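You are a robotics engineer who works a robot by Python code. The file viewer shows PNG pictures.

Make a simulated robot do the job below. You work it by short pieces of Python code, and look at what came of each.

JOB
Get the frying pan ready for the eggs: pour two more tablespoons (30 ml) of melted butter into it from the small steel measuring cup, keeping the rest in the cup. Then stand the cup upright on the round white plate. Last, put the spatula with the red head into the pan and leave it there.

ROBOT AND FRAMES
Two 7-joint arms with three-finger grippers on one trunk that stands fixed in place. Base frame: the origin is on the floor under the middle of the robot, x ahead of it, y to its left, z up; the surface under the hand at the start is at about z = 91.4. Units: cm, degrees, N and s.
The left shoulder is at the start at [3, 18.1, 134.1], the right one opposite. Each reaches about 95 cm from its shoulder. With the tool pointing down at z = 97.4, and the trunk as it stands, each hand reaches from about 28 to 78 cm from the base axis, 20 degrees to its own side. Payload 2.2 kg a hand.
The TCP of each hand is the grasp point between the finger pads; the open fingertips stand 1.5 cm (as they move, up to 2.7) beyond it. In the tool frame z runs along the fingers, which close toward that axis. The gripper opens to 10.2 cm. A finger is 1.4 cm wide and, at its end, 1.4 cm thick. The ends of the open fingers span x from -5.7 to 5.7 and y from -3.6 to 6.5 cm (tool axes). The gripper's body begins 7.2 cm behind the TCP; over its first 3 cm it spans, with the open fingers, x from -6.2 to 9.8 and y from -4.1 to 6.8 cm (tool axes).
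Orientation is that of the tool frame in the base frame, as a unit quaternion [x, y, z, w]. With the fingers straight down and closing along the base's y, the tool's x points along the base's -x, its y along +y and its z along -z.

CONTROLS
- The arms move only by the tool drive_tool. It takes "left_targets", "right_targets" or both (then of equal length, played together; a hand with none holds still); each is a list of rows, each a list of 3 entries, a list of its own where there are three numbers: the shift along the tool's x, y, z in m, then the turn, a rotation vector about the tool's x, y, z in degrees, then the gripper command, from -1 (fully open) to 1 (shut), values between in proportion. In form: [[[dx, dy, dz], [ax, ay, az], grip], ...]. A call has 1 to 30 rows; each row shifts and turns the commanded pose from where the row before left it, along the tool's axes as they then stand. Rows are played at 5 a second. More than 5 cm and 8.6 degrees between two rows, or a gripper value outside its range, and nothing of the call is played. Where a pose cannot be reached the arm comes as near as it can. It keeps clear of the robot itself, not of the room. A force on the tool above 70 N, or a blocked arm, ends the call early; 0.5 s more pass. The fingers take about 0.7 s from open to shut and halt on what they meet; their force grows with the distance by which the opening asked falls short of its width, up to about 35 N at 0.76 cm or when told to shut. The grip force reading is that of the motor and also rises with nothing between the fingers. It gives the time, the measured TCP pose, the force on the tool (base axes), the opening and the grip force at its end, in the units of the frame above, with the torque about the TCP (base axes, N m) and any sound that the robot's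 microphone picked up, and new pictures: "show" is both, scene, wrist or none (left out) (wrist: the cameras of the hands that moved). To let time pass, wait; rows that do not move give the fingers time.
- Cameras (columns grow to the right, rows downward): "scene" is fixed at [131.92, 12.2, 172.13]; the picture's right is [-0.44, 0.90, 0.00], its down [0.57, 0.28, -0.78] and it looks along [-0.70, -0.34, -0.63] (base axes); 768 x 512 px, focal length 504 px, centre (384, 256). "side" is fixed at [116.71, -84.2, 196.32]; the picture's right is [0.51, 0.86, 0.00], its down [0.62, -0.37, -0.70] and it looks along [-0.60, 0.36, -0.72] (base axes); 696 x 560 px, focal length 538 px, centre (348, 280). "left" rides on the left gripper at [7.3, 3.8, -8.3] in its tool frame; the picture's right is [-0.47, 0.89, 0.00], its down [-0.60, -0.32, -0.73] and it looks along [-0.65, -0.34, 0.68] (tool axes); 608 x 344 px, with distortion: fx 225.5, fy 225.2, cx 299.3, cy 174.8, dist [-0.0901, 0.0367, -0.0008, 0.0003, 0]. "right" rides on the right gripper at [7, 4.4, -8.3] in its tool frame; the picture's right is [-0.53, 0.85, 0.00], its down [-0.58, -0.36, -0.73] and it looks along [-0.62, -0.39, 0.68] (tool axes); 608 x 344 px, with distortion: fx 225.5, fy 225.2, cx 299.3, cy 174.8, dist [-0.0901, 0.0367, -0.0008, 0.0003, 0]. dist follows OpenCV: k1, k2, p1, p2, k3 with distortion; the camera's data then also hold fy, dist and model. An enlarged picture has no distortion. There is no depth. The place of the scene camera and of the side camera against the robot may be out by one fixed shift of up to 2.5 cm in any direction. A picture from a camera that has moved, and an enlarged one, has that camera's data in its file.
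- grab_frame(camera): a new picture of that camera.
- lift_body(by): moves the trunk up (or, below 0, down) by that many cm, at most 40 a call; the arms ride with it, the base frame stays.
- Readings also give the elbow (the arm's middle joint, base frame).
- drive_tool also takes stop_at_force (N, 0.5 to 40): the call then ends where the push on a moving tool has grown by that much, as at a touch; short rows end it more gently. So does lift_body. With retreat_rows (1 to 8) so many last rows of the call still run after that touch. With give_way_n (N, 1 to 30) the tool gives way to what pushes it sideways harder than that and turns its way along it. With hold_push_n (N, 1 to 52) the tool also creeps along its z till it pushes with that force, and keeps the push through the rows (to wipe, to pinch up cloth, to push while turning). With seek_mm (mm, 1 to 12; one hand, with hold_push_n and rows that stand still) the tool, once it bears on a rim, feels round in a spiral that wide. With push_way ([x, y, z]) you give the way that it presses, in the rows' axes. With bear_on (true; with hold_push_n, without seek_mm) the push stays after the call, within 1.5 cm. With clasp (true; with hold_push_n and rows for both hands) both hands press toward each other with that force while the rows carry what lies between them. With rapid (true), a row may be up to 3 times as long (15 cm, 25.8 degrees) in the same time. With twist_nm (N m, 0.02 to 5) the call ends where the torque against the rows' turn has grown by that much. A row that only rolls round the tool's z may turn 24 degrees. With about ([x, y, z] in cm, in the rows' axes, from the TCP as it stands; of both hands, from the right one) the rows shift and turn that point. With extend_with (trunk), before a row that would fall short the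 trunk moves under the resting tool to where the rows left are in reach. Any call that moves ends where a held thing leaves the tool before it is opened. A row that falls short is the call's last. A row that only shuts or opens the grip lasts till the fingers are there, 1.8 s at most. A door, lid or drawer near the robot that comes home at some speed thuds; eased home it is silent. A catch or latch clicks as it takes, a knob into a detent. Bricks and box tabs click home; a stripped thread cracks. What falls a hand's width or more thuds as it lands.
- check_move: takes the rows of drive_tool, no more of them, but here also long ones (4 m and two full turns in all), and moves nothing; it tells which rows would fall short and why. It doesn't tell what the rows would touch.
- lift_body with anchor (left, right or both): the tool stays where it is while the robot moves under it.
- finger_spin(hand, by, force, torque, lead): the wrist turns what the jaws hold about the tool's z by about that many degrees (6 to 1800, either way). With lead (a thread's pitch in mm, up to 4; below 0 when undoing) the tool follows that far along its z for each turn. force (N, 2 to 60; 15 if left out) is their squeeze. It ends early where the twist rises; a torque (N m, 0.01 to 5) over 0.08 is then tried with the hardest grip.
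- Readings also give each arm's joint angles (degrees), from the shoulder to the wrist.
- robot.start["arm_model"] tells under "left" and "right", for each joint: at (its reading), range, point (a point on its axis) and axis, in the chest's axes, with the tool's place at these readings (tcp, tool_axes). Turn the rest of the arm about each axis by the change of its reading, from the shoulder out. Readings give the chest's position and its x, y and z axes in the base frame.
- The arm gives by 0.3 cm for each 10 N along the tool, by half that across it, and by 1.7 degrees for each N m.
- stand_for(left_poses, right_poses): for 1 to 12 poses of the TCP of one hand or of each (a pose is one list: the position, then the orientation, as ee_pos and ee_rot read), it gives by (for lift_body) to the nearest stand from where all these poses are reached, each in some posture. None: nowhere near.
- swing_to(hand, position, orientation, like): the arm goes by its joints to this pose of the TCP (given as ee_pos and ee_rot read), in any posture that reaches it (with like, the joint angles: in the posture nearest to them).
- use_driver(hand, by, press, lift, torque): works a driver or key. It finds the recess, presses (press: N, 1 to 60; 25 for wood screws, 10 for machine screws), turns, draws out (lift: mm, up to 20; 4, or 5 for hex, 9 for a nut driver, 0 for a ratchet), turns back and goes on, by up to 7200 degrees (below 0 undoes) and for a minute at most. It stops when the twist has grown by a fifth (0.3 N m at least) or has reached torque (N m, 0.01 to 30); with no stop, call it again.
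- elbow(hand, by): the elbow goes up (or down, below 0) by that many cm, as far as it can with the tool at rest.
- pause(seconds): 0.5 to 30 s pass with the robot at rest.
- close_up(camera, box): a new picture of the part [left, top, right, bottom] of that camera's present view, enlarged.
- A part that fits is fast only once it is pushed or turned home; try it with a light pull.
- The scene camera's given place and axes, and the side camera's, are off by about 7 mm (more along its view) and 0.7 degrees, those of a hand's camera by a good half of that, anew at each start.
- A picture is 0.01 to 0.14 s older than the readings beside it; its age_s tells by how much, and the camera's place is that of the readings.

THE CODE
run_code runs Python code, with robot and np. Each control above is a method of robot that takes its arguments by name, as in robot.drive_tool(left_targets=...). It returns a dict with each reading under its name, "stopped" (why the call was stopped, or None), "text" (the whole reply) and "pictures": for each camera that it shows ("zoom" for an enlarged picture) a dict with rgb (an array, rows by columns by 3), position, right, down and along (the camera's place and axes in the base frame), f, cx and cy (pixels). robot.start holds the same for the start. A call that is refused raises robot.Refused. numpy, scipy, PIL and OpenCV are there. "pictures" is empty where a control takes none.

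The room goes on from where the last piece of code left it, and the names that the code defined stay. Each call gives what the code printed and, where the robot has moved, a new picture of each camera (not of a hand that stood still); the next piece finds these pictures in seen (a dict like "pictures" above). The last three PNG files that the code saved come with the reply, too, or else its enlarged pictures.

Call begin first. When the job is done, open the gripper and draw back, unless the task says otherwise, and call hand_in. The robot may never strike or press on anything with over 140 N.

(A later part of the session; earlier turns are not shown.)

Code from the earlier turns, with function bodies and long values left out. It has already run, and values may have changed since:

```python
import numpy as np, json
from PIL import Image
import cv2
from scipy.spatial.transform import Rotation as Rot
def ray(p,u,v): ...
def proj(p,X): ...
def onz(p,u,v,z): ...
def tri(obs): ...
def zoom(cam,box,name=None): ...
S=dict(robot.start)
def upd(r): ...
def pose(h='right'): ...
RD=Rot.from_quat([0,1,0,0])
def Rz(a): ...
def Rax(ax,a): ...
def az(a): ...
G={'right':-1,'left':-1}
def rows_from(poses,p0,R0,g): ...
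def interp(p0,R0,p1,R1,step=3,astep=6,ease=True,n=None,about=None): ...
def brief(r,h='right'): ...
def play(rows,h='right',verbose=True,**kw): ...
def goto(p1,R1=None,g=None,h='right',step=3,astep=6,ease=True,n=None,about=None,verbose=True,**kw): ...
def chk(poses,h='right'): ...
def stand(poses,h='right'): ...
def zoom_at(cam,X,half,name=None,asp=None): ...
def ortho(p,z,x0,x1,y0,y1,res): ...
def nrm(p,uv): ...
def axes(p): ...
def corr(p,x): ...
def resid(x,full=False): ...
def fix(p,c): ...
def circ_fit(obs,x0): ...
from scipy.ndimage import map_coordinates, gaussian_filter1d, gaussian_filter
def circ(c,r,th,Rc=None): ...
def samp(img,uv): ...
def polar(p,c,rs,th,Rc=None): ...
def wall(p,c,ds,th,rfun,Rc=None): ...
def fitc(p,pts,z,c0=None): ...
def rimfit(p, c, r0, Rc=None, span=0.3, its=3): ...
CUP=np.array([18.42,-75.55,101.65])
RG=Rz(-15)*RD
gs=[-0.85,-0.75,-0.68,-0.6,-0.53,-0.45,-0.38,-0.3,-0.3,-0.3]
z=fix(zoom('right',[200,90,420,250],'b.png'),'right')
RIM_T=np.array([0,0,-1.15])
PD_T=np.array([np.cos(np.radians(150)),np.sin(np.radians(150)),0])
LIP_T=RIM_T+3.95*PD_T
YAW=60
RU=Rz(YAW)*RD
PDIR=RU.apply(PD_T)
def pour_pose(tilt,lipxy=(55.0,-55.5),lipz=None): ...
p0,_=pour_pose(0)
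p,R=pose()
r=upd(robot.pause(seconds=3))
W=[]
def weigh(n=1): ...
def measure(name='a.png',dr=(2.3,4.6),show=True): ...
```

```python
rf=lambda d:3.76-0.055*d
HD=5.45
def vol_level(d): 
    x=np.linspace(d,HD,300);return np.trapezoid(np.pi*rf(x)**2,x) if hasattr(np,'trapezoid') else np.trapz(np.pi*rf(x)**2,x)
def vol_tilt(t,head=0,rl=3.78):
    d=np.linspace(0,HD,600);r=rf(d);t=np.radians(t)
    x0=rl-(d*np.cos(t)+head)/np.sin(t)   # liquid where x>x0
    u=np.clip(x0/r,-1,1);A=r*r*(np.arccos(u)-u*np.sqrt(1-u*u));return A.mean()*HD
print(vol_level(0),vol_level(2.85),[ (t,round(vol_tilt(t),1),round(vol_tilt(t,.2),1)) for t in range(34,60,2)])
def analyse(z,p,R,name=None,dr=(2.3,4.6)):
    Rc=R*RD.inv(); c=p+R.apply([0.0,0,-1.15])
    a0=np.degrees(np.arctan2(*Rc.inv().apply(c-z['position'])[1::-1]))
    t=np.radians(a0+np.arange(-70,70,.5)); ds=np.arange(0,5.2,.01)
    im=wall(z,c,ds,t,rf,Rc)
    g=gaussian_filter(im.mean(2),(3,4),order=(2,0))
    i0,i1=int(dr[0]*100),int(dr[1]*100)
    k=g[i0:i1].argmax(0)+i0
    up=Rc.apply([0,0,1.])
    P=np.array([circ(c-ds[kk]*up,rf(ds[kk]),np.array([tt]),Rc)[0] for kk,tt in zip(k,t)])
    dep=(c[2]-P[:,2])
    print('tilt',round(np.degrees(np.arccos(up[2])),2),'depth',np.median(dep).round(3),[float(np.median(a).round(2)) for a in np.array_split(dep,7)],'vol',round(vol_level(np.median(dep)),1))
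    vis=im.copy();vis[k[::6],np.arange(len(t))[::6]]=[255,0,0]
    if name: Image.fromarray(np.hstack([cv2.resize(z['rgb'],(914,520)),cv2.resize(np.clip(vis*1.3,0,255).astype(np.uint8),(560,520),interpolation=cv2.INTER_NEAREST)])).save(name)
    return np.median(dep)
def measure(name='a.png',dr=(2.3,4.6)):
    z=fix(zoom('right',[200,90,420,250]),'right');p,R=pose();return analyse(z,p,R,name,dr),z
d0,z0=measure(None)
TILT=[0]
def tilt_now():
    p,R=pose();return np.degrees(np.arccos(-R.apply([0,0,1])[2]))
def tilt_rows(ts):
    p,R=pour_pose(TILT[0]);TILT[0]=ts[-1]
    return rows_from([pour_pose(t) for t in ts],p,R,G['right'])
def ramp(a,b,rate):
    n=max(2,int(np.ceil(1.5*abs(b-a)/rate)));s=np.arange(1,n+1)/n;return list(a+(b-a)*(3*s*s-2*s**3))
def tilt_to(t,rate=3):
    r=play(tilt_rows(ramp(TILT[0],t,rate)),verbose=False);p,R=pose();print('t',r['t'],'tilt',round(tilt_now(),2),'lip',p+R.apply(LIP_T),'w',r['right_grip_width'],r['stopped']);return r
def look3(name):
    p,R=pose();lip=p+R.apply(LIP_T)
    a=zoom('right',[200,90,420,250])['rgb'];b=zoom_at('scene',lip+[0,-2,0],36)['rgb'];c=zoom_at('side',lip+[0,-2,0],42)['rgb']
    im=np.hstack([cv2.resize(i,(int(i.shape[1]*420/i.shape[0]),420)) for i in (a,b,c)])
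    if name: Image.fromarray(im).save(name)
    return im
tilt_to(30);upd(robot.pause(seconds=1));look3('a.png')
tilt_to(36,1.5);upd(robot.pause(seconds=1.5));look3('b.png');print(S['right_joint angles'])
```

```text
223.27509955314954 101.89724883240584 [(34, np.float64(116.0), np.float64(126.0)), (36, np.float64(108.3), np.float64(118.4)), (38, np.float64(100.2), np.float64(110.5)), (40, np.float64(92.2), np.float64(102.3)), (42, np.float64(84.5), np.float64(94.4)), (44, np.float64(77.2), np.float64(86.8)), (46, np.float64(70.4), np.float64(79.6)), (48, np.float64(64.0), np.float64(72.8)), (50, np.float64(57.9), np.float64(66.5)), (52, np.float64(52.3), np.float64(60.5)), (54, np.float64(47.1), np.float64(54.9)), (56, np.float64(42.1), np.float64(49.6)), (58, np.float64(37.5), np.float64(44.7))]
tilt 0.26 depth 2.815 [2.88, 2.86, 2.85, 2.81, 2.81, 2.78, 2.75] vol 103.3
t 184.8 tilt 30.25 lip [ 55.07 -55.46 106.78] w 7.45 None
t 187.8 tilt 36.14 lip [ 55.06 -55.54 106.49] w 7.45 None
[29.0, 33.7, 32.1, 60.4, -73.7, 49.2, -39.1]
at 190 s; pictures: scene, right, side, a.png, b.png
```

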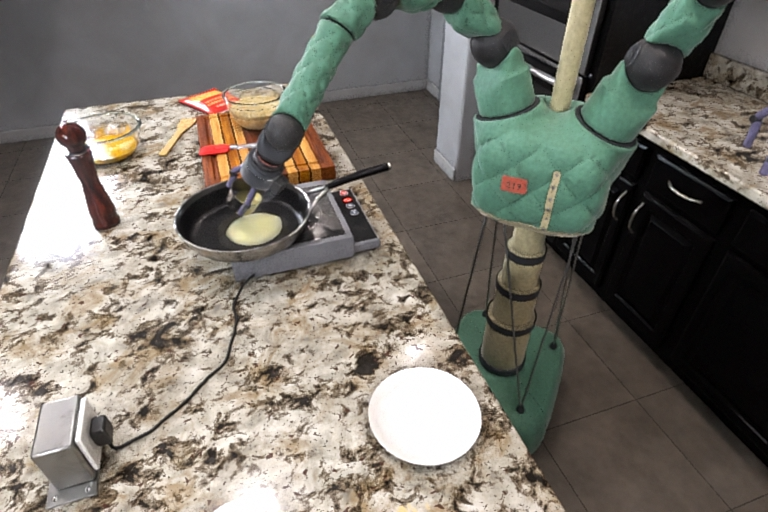

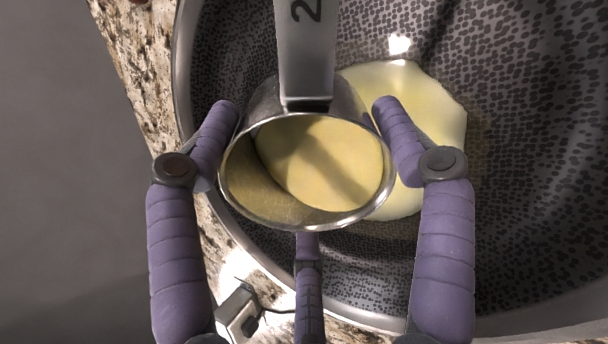

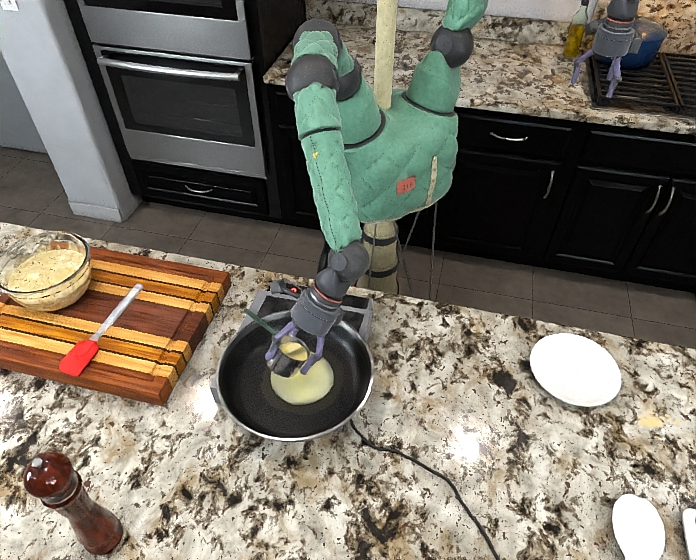

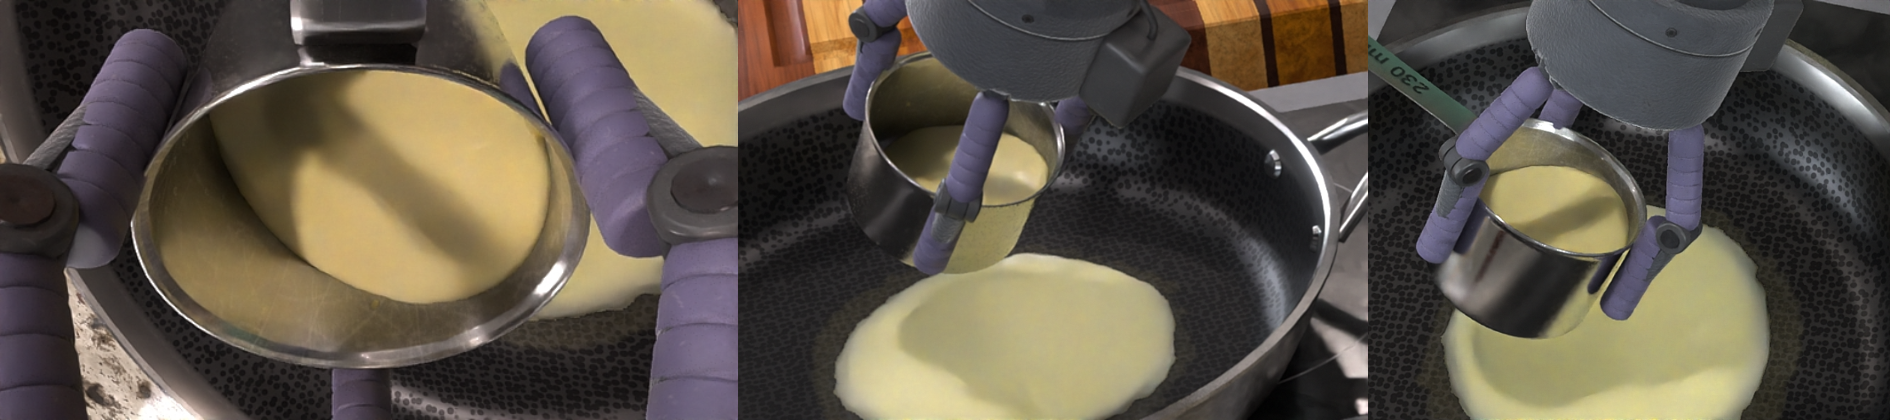

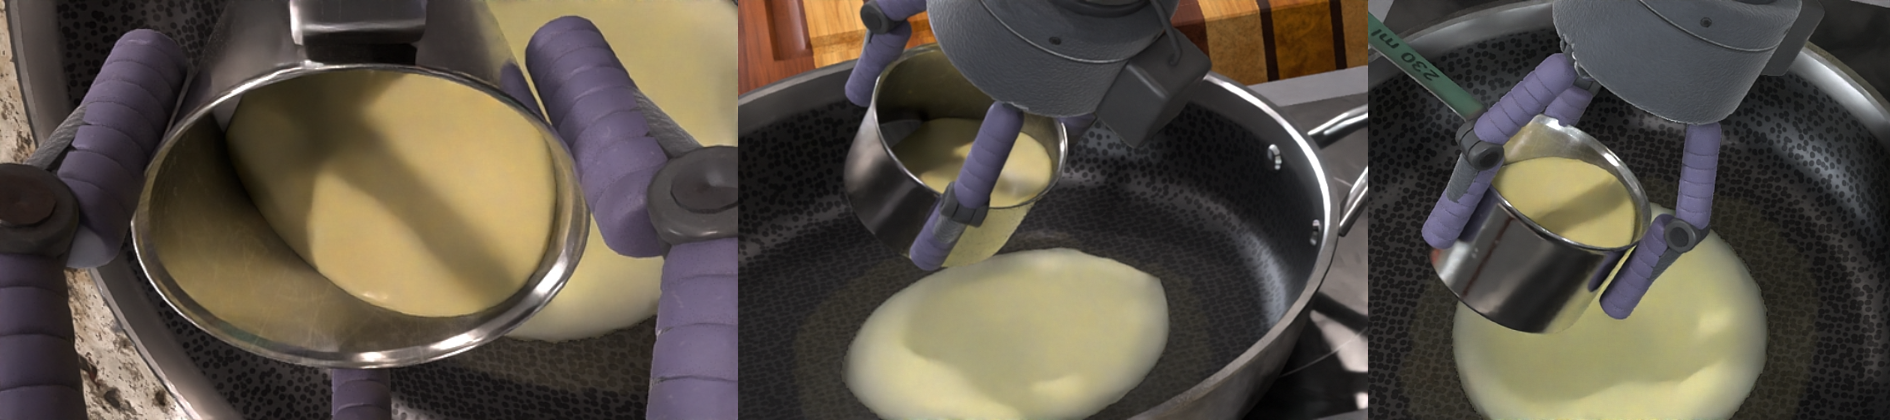

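```python
tilt_to(0,3);W.append(weigh(1));d1,z1=measure('a.png');look3('b.png');
```

```text
t 193.9 tilt 0.57 lip [ 55.   -55.58 109.51] w 7.45 None
mean force [[-0.06, -0.01, -1.38]]
tilt 0.57 depth 2.723 [2.68, 2.69, 2.71, 2.71, 2.72, 2.74, 2.79] vol 107.1
at 224 s; pictures: scene, right, side, a.png, b.png
```

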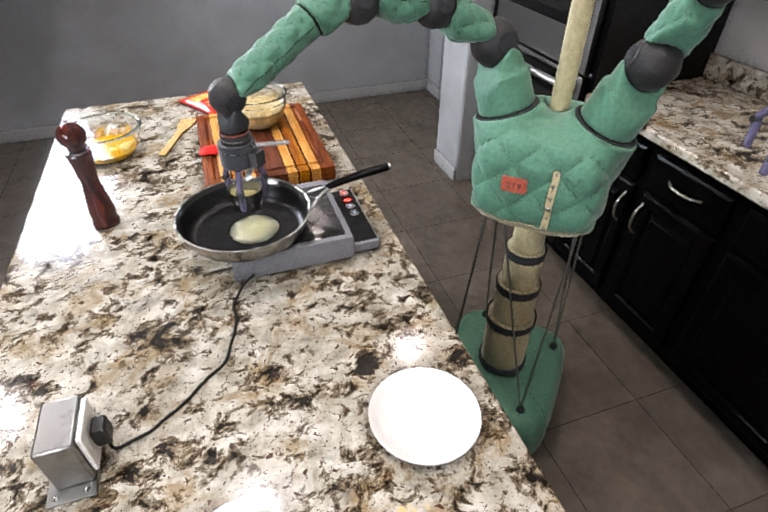

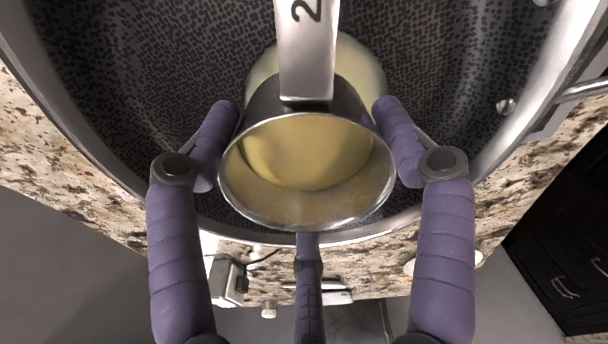

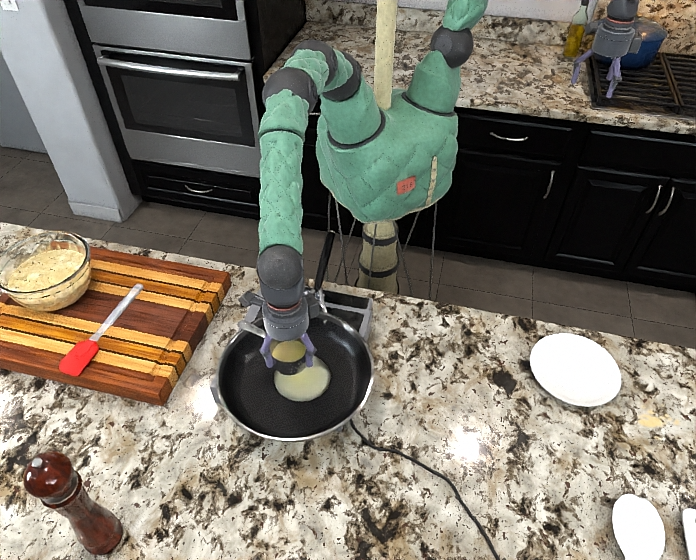

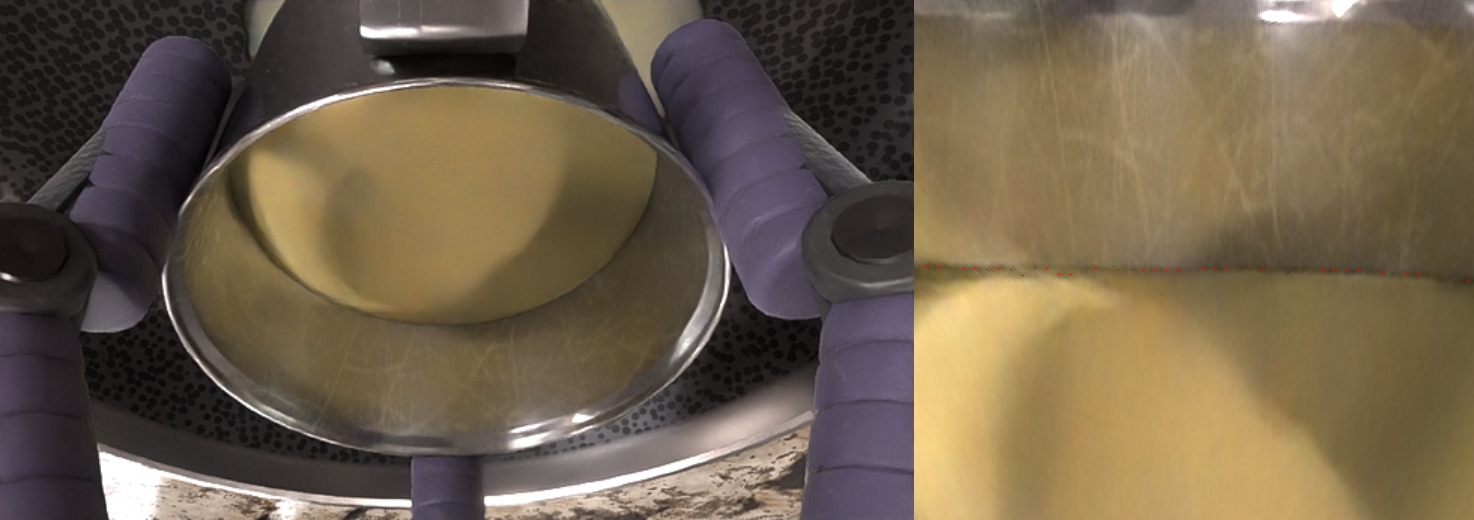

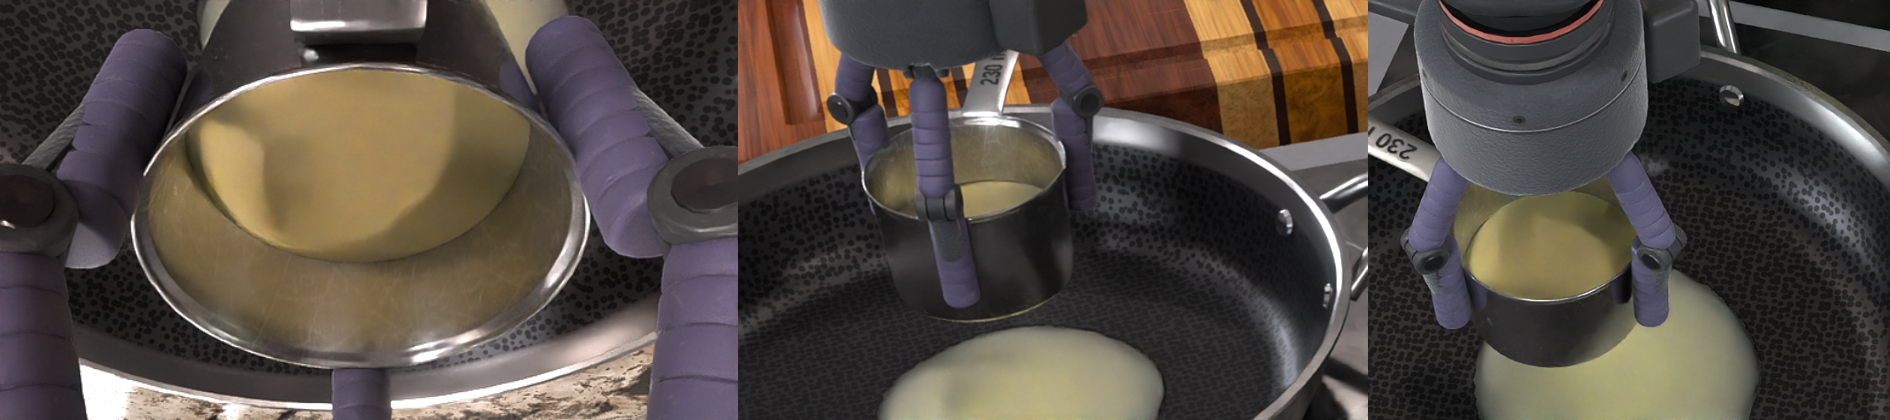

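```python
A_=axes(z); CC=A_.T@(np.array([18.59,-75.38,104.49])-z['position']); RC=A_.T.copy()
def cupframe(z):
    A=axes(z); return z['position']+A@CC, Rot.from_matrix(A@RC)
def analyse(z,name=None,dr=(2.3,4.6)):
    c,Rc=cupframe(z)
    a0=np.degrees(np.arctan2(*Rc.inv().apply(c-z['position'])[1::-1]))
    t=np.radians(a0+np.arange(-70,70,.5)); ds=np.arange(0,5.2,.01)
    im=wall(z,c,ds,t,rf,Rc)
    g=gaussian_filter(im.mean(2),(3,4),order=(2,0))
    i0,i1=int(dr[0]*100),int(dr[1]*100)
    k=g[i0:i1].argmax(0)+i0
    up=Rc.apply([0,0,1.])
    P=np.array([circ(c-ds[kk]*up,rf(ds[kk]),np.array([tt]),Rc)[0] for kk,tt in zip(k,t)])
    dep=(c[2]-P[:,2])
    print('tilt',round(np.degrees(np.arccos(up[2])),2),'raw',np.median(ds[k]),'depth',np.median(dep).round(3),[float(np.median(a).round(2)) for a in np.array_split(dep,7)],'vol',round(vol_level(np.median(dep)),1))
    vis=im.copy();vis[k[::6],np.arange(len(t))[::6]]=[255,0,0]
    if name: Image.fromarray(np.hstack([cv2.resize(z['rgb'],(914,520)),cv2.resize(np.clip(vis*1.3,0,255).astype(np.uint8),(560,520),interpolation=cv2.INTER_NEAREST)])).save(name)
    return np.median(dep)
def measure(name='a.png',dr=(2.3,4.6)):
    z=fix(zoom('right',[200,90,420,250]),'right');return analyse(z,name,dr),z
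for q in (z,z0,z1): analyse(q)
tilt_to(36,3)
tilt_to(42,0.8);i1=look3(None);r=upd(robot.pause(seconds=2));i2=look3(None);print(r['t'],tilt_now())
r=tilt_to(30,3);i3=look3(None)
Image.fromarray(np.vstack([i1,i2,i3])).save('b.png')
upd(robot.pause(seconds=1));tilt_to(0,3);W.append(weigh(1));d2,z2=measure('a.png')
```

```text
tilt 0.0 raw 2.85 depth 2.85 [2.85, 2.88, 2.88, 2.84, 2.85, 2.84, 2.84] vol 101.9
tilt 0.06 raw 2.83 depth 2.831 [2.87, 2.84, 2.85, 2.82, 2.82, 2.82, 2.83] vol 102.7
tilt 0.31 raw 2.83 depth 2.831 [2.85, 2.85, 2.84, 2.84, 2.82, 2.82, 2.83] vol 102.7
t 228.1 tilt 36.42 lip [ 55.02 -55.61 106.26] w 7.45 None
t 231.1 tilt 42.23 lip [ 54.97 -55.57 106.18] w 7.45 None
236.6 42.233740409688394
t 241.2 tilt 30.4 lip [ 55.02 -55.59 106.72] w 7.45 None
t 246.4 tilt 0.51 lip [ 55.07 -55.56 109.46] w 7.45 None
mean force [[0.01, 0.03, -1.33]]
tilt 0.39 raw 3.0700000000000003 depth 3.084 [3.1, 3.09, 3.09, 3.11, 3.08, 3.06, 3.06] vol 92.4
at 276 s; pictures: scene, side, b.png, a.png
```

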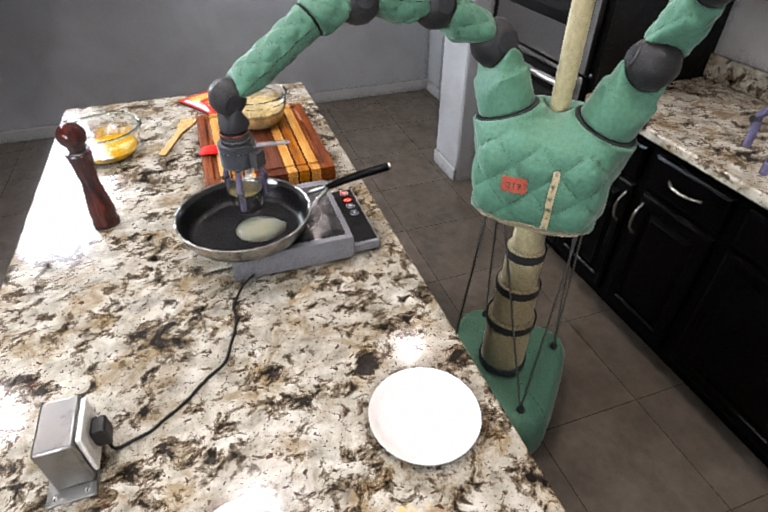

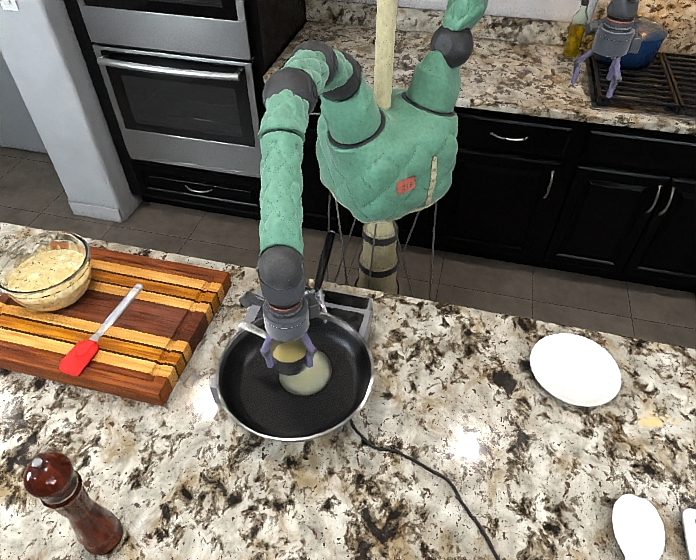

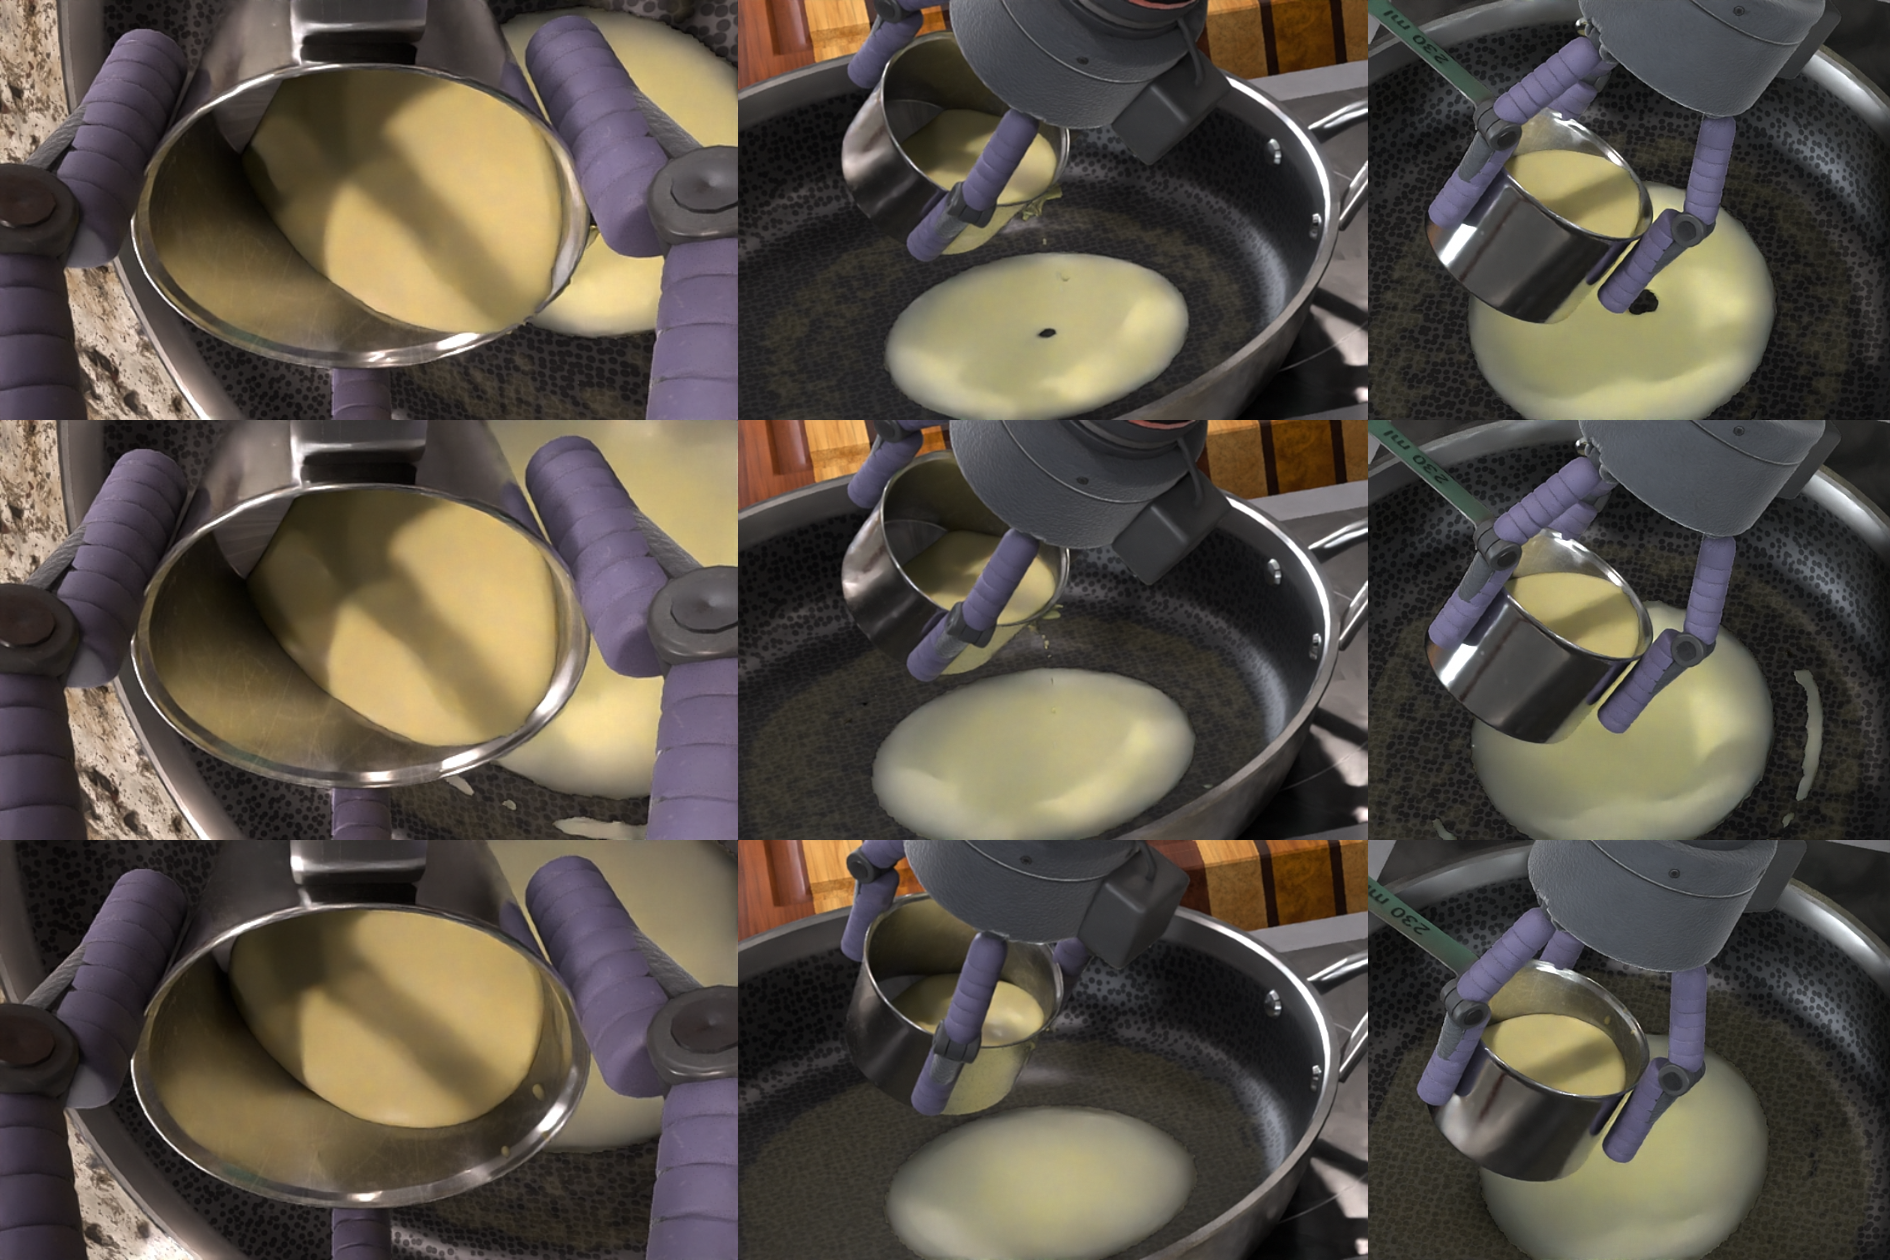

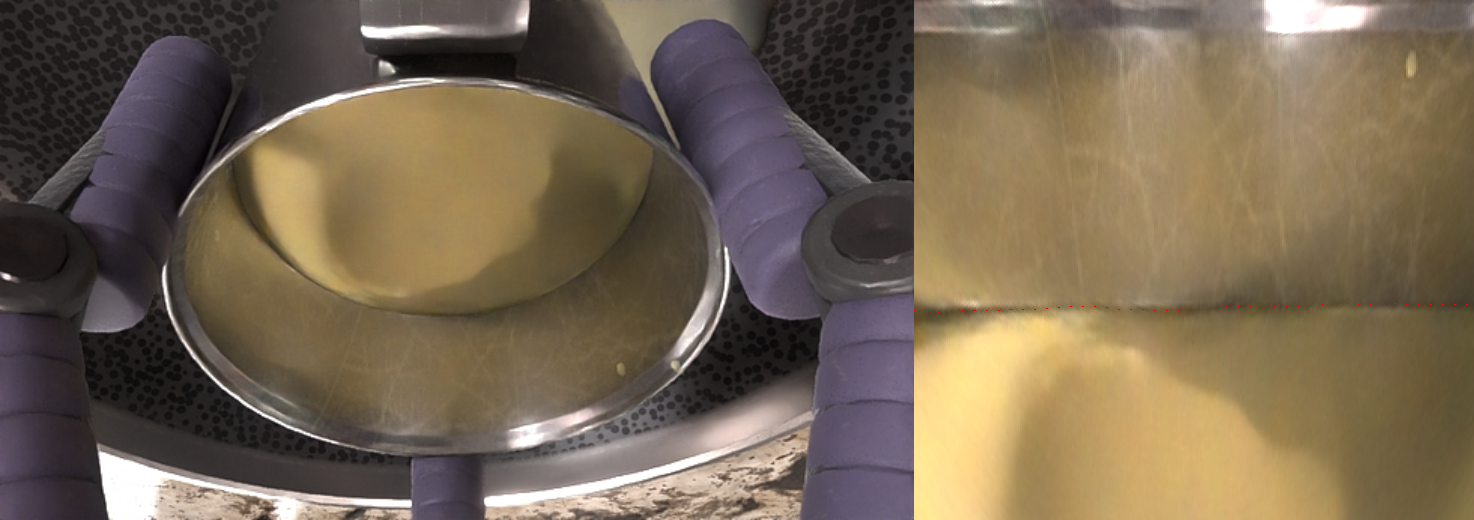

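```python
tilt_to(38,3)
tilt_to(46.2,1.0);r=upd(robot.pause(seconds=2));print(r['t'],tilt_now());i1=look3(None);r=upd(robot.pause(seconds=2));print(r['t'],tilt_now())
r=tilt_to(32,3);i3=look3(None)
Image.fromarray(np.vstack([i1,i3])).save('b.png')
upd(robot.pause(seconds=1));tilt_to(0,3);W.append(weigh(1));d3,z3=measure('a.png');print(W,vol_level(2.835)-vol_level(d3))
```

```text
t 281.0 tilt 38.26 lip [ 55.04 -55.53 106.38] w 7.45 None
t 284.3 tilt 46.41 lip [ 55.09 -55.52 106.14] w 7.45 None
286.7 46.33836251304231
292.3 46.33836251304231
t 294.8 tilt 32.37 lip [ 54.95 -55.48 106.61] w 7.45 None
t 300.1 tilt 0.23 lip [ 54.99 -55.58 109.42] w 7.45 None
mean force [[-0.01, 0.0, -1.13]]
tilt 0.13 raw 3.39 depth 3.387 [3.42, 3.4, 3.42, 3.4, 3.37, 3.37, 3.38] vol 80.2
[np.float64(1.41), np.float64(1.38), np.float64(1.33), np.float64(1.13)] 22.326379594260857
at 330 s; pictures: scene, side, b.png, a.png
```

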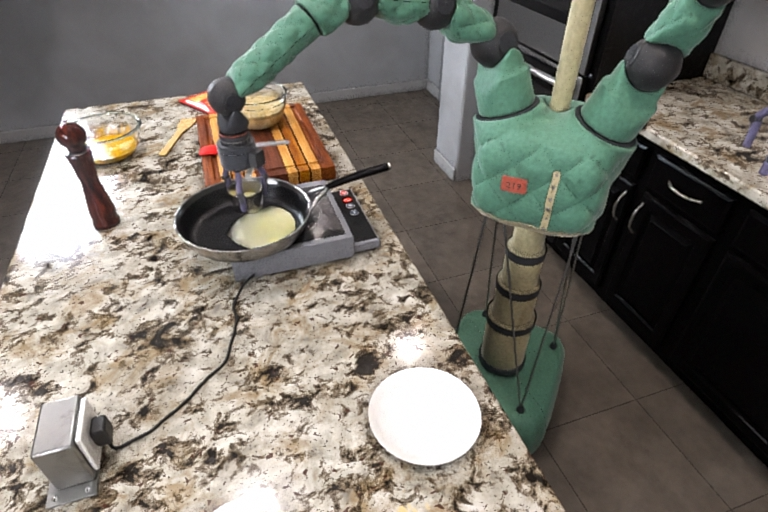

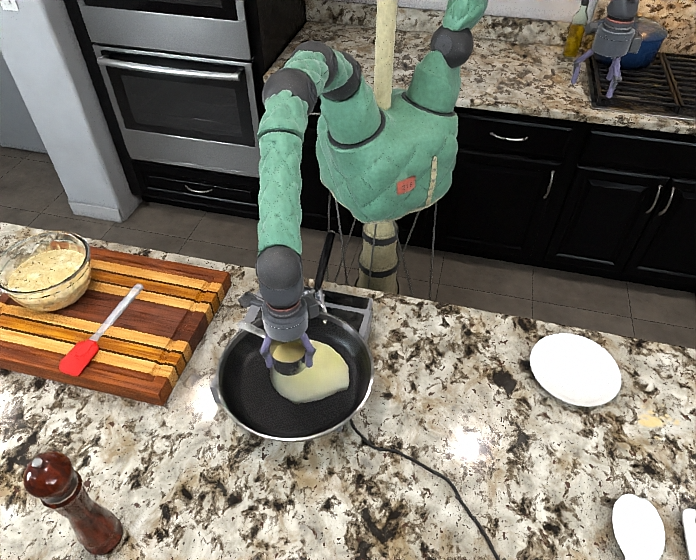

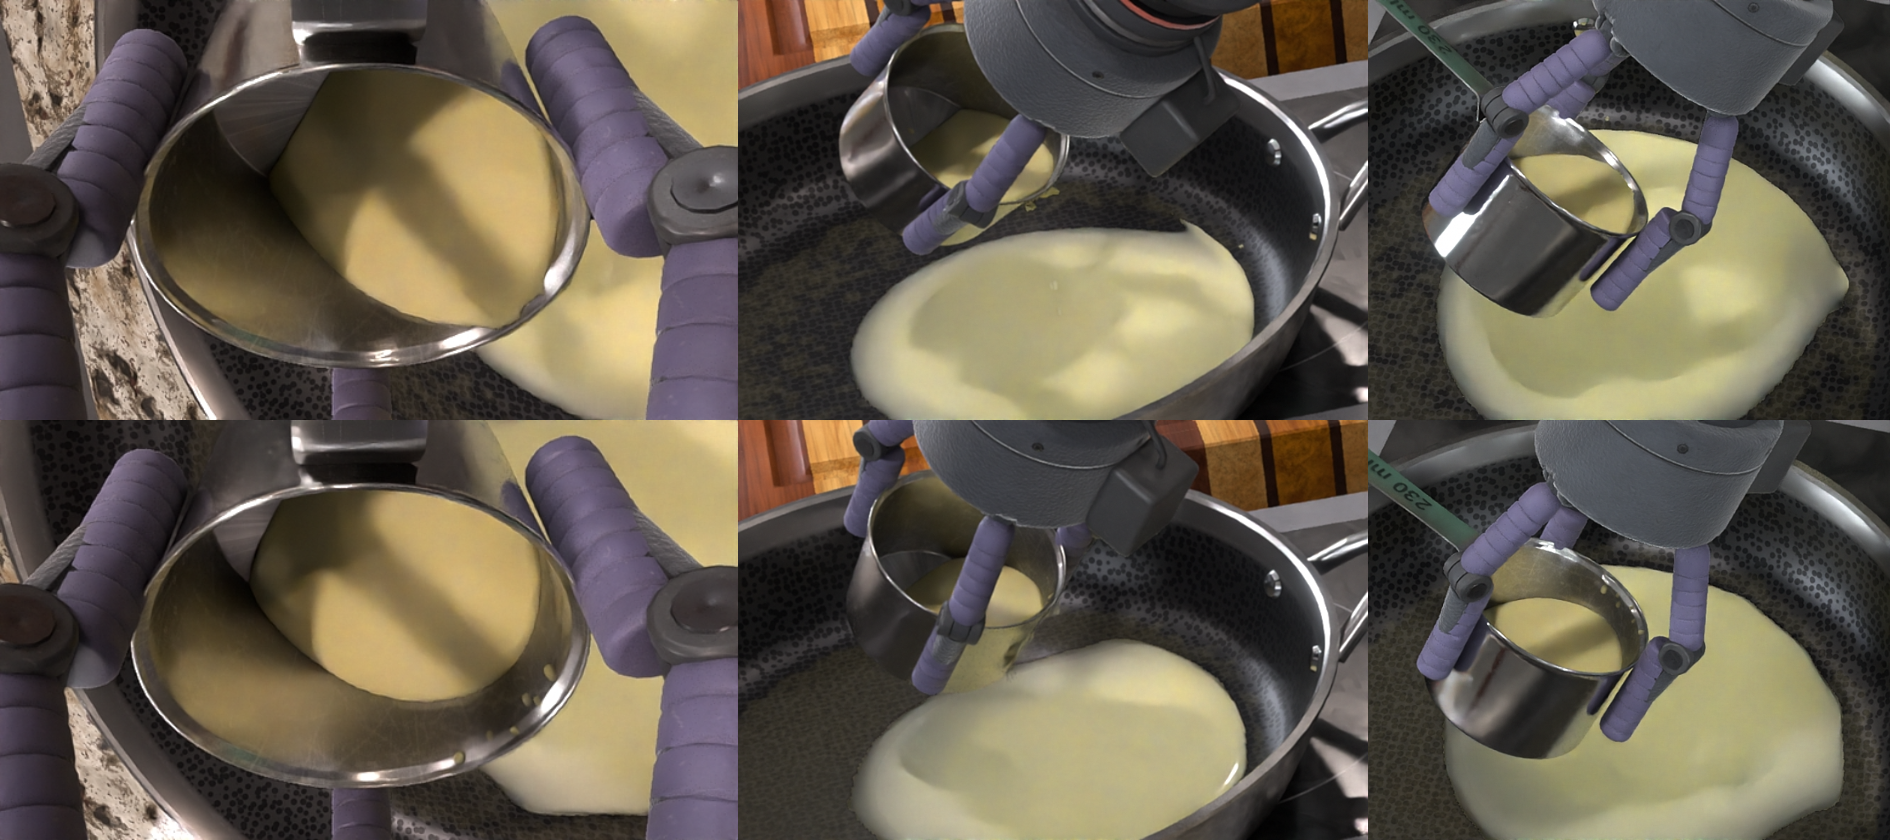

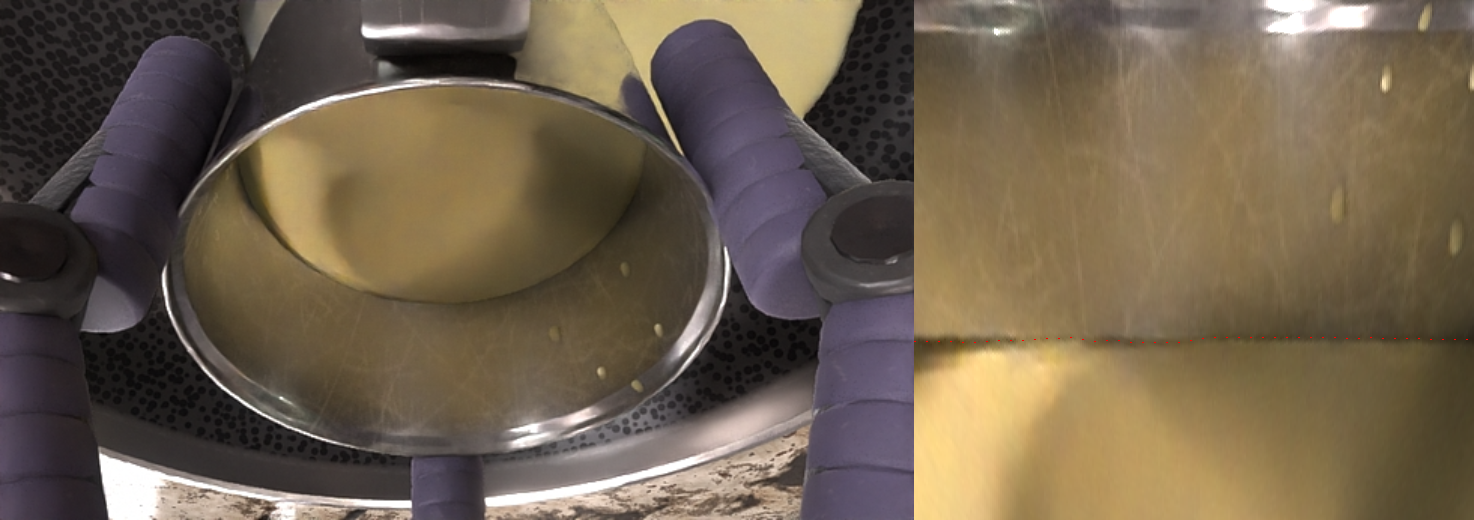

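```python
import time
for k in range(5):
    t0=time.time();r=upd(robot.pause(seconds=30));print(r['right_mean force'],r['left_mean force'],round(time.time()-t0,1)); measure(None)
```

```text
[-0.03, 0.03, -1.2] [0.06, 0.01, 0.0] 43.9
tilt 0.13 raw 3.39 depth 3.385 [3.42, 3.39, 3.41, 3.39, 3.37, 3.37, 3.38] vol 80.3
[0.01, -0.02, -1.27] [-0.04, 0.03, -0.03] 47.4
tilt 0.13 raw 3.39 depth 3.387 [3.41, 3.4, 3.41, 3.41, 3.37, 3.37, 3.38] vol 80.2
[0.0, 0.02, -1.22] [0.07, -0.01, -0.03] 43.8
tilt 0.13 raw 3.39 depth 3.387 [3.41, 3.42, 3.42, 3.42, 3.37, 3.37, 3.38] vol 80.2
[0.03, 0.03, -1.16] [-0.03, -0.02, 0.05] 46.4
tilt 0.13 raw 3.39 depth 3.387 [3.41, 3.4, 3.41, 3.39, 3.37, 3.37, 3.38] vol 80.2
[0.01, 0.03, -1.17] [-0.03, 0.0, 0.01] 48.3
tilt 0.13 raw 3.38 depth 3.387 [3.41, 3.39, 3.4, 3.39, 3.37, 3.38, 3.38] vol 80.2
at 480 s; pictures: scene, side, 291_zoom.png, 293_zoom.png, 295_zoom.png
```

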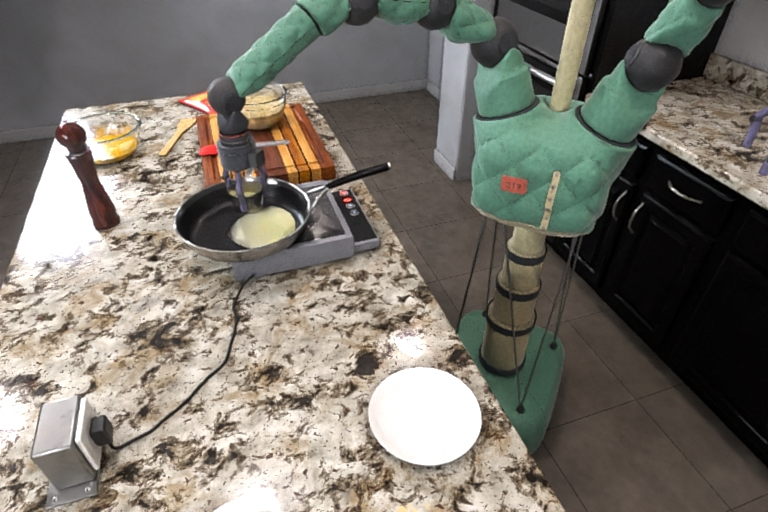

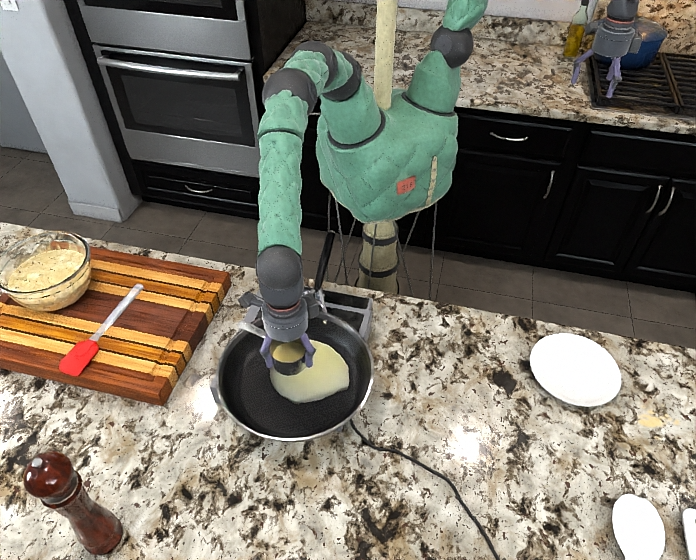

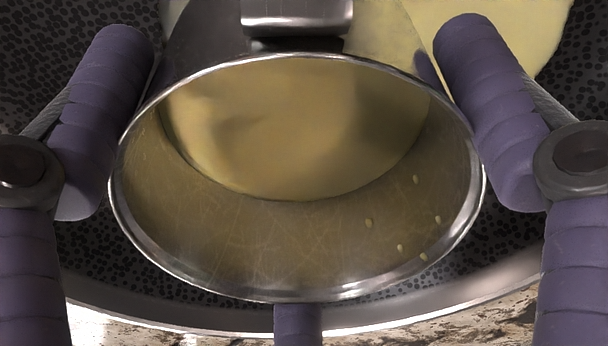

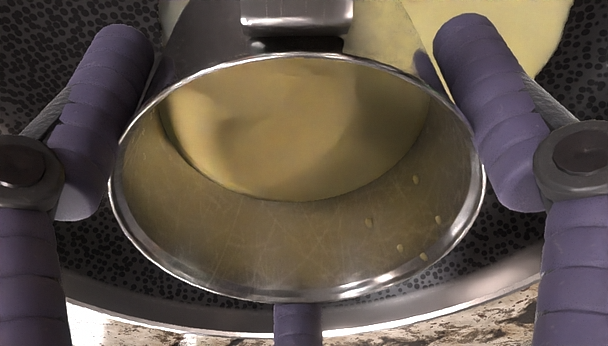

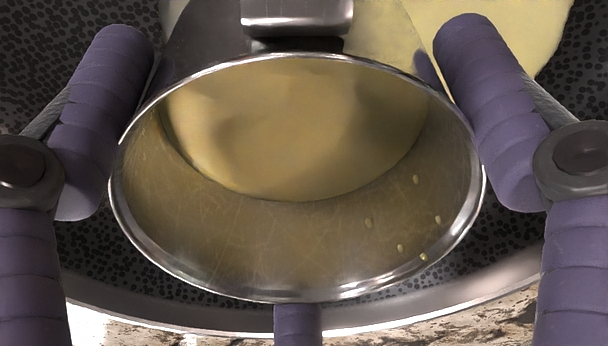

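```python
tilt_to(41,3)
tilt_to(48.7,1.0);r=upd(robot.pause(seconds=2));print(r['t'],tilt_now());i1=look3(None);r=upd(robot.pause(seconds=2));print(r['t'],tilt_now())
r=tilt_to(34,3);i3=look3(None)
Image.fromarray(np.vstack([i1,i3])).save('b.png')
upd(robot.pause(seconds=1));tilt_to(0,3);W.append(weigh(2));d4,z4=measure('a.png');print(W,vol_level(2.835)-vol_level(d4))
```

```text
t 484.5 tilt 41.03 lip [ 55.11 -55.53 106.29] w 7.45 None
t 487.6 tilt 48.96 lip [ 55.02 -55.42 106.08] w 7.45 None
490.0 48.96483237960377
495.7 48.96483237960377
t 498.0 tilt 34.18 lip [ 54.98 -55.51 106.35] w 7.45 None
t 503.2 tilt 0.41 lip [ 54.91 -55.45 109.39] w 7.45 None
mean force [[0.03, 0.03, -1.14], [-0.04, 0.03, -1.09]]
tilt 0.33 raw 3.58 depth 3.594 [3.61, 3.6, 3.64, 3.59, 3.58, 3.59, 3.59] vol 71.9
[np.float64(1.41), np.float64(1.38), np.float64(1.33), np.float64(1.13), np.float64(1.115)] 30.62640899120703
at 563 s; pictures: scene, side, b.png, a.png
```

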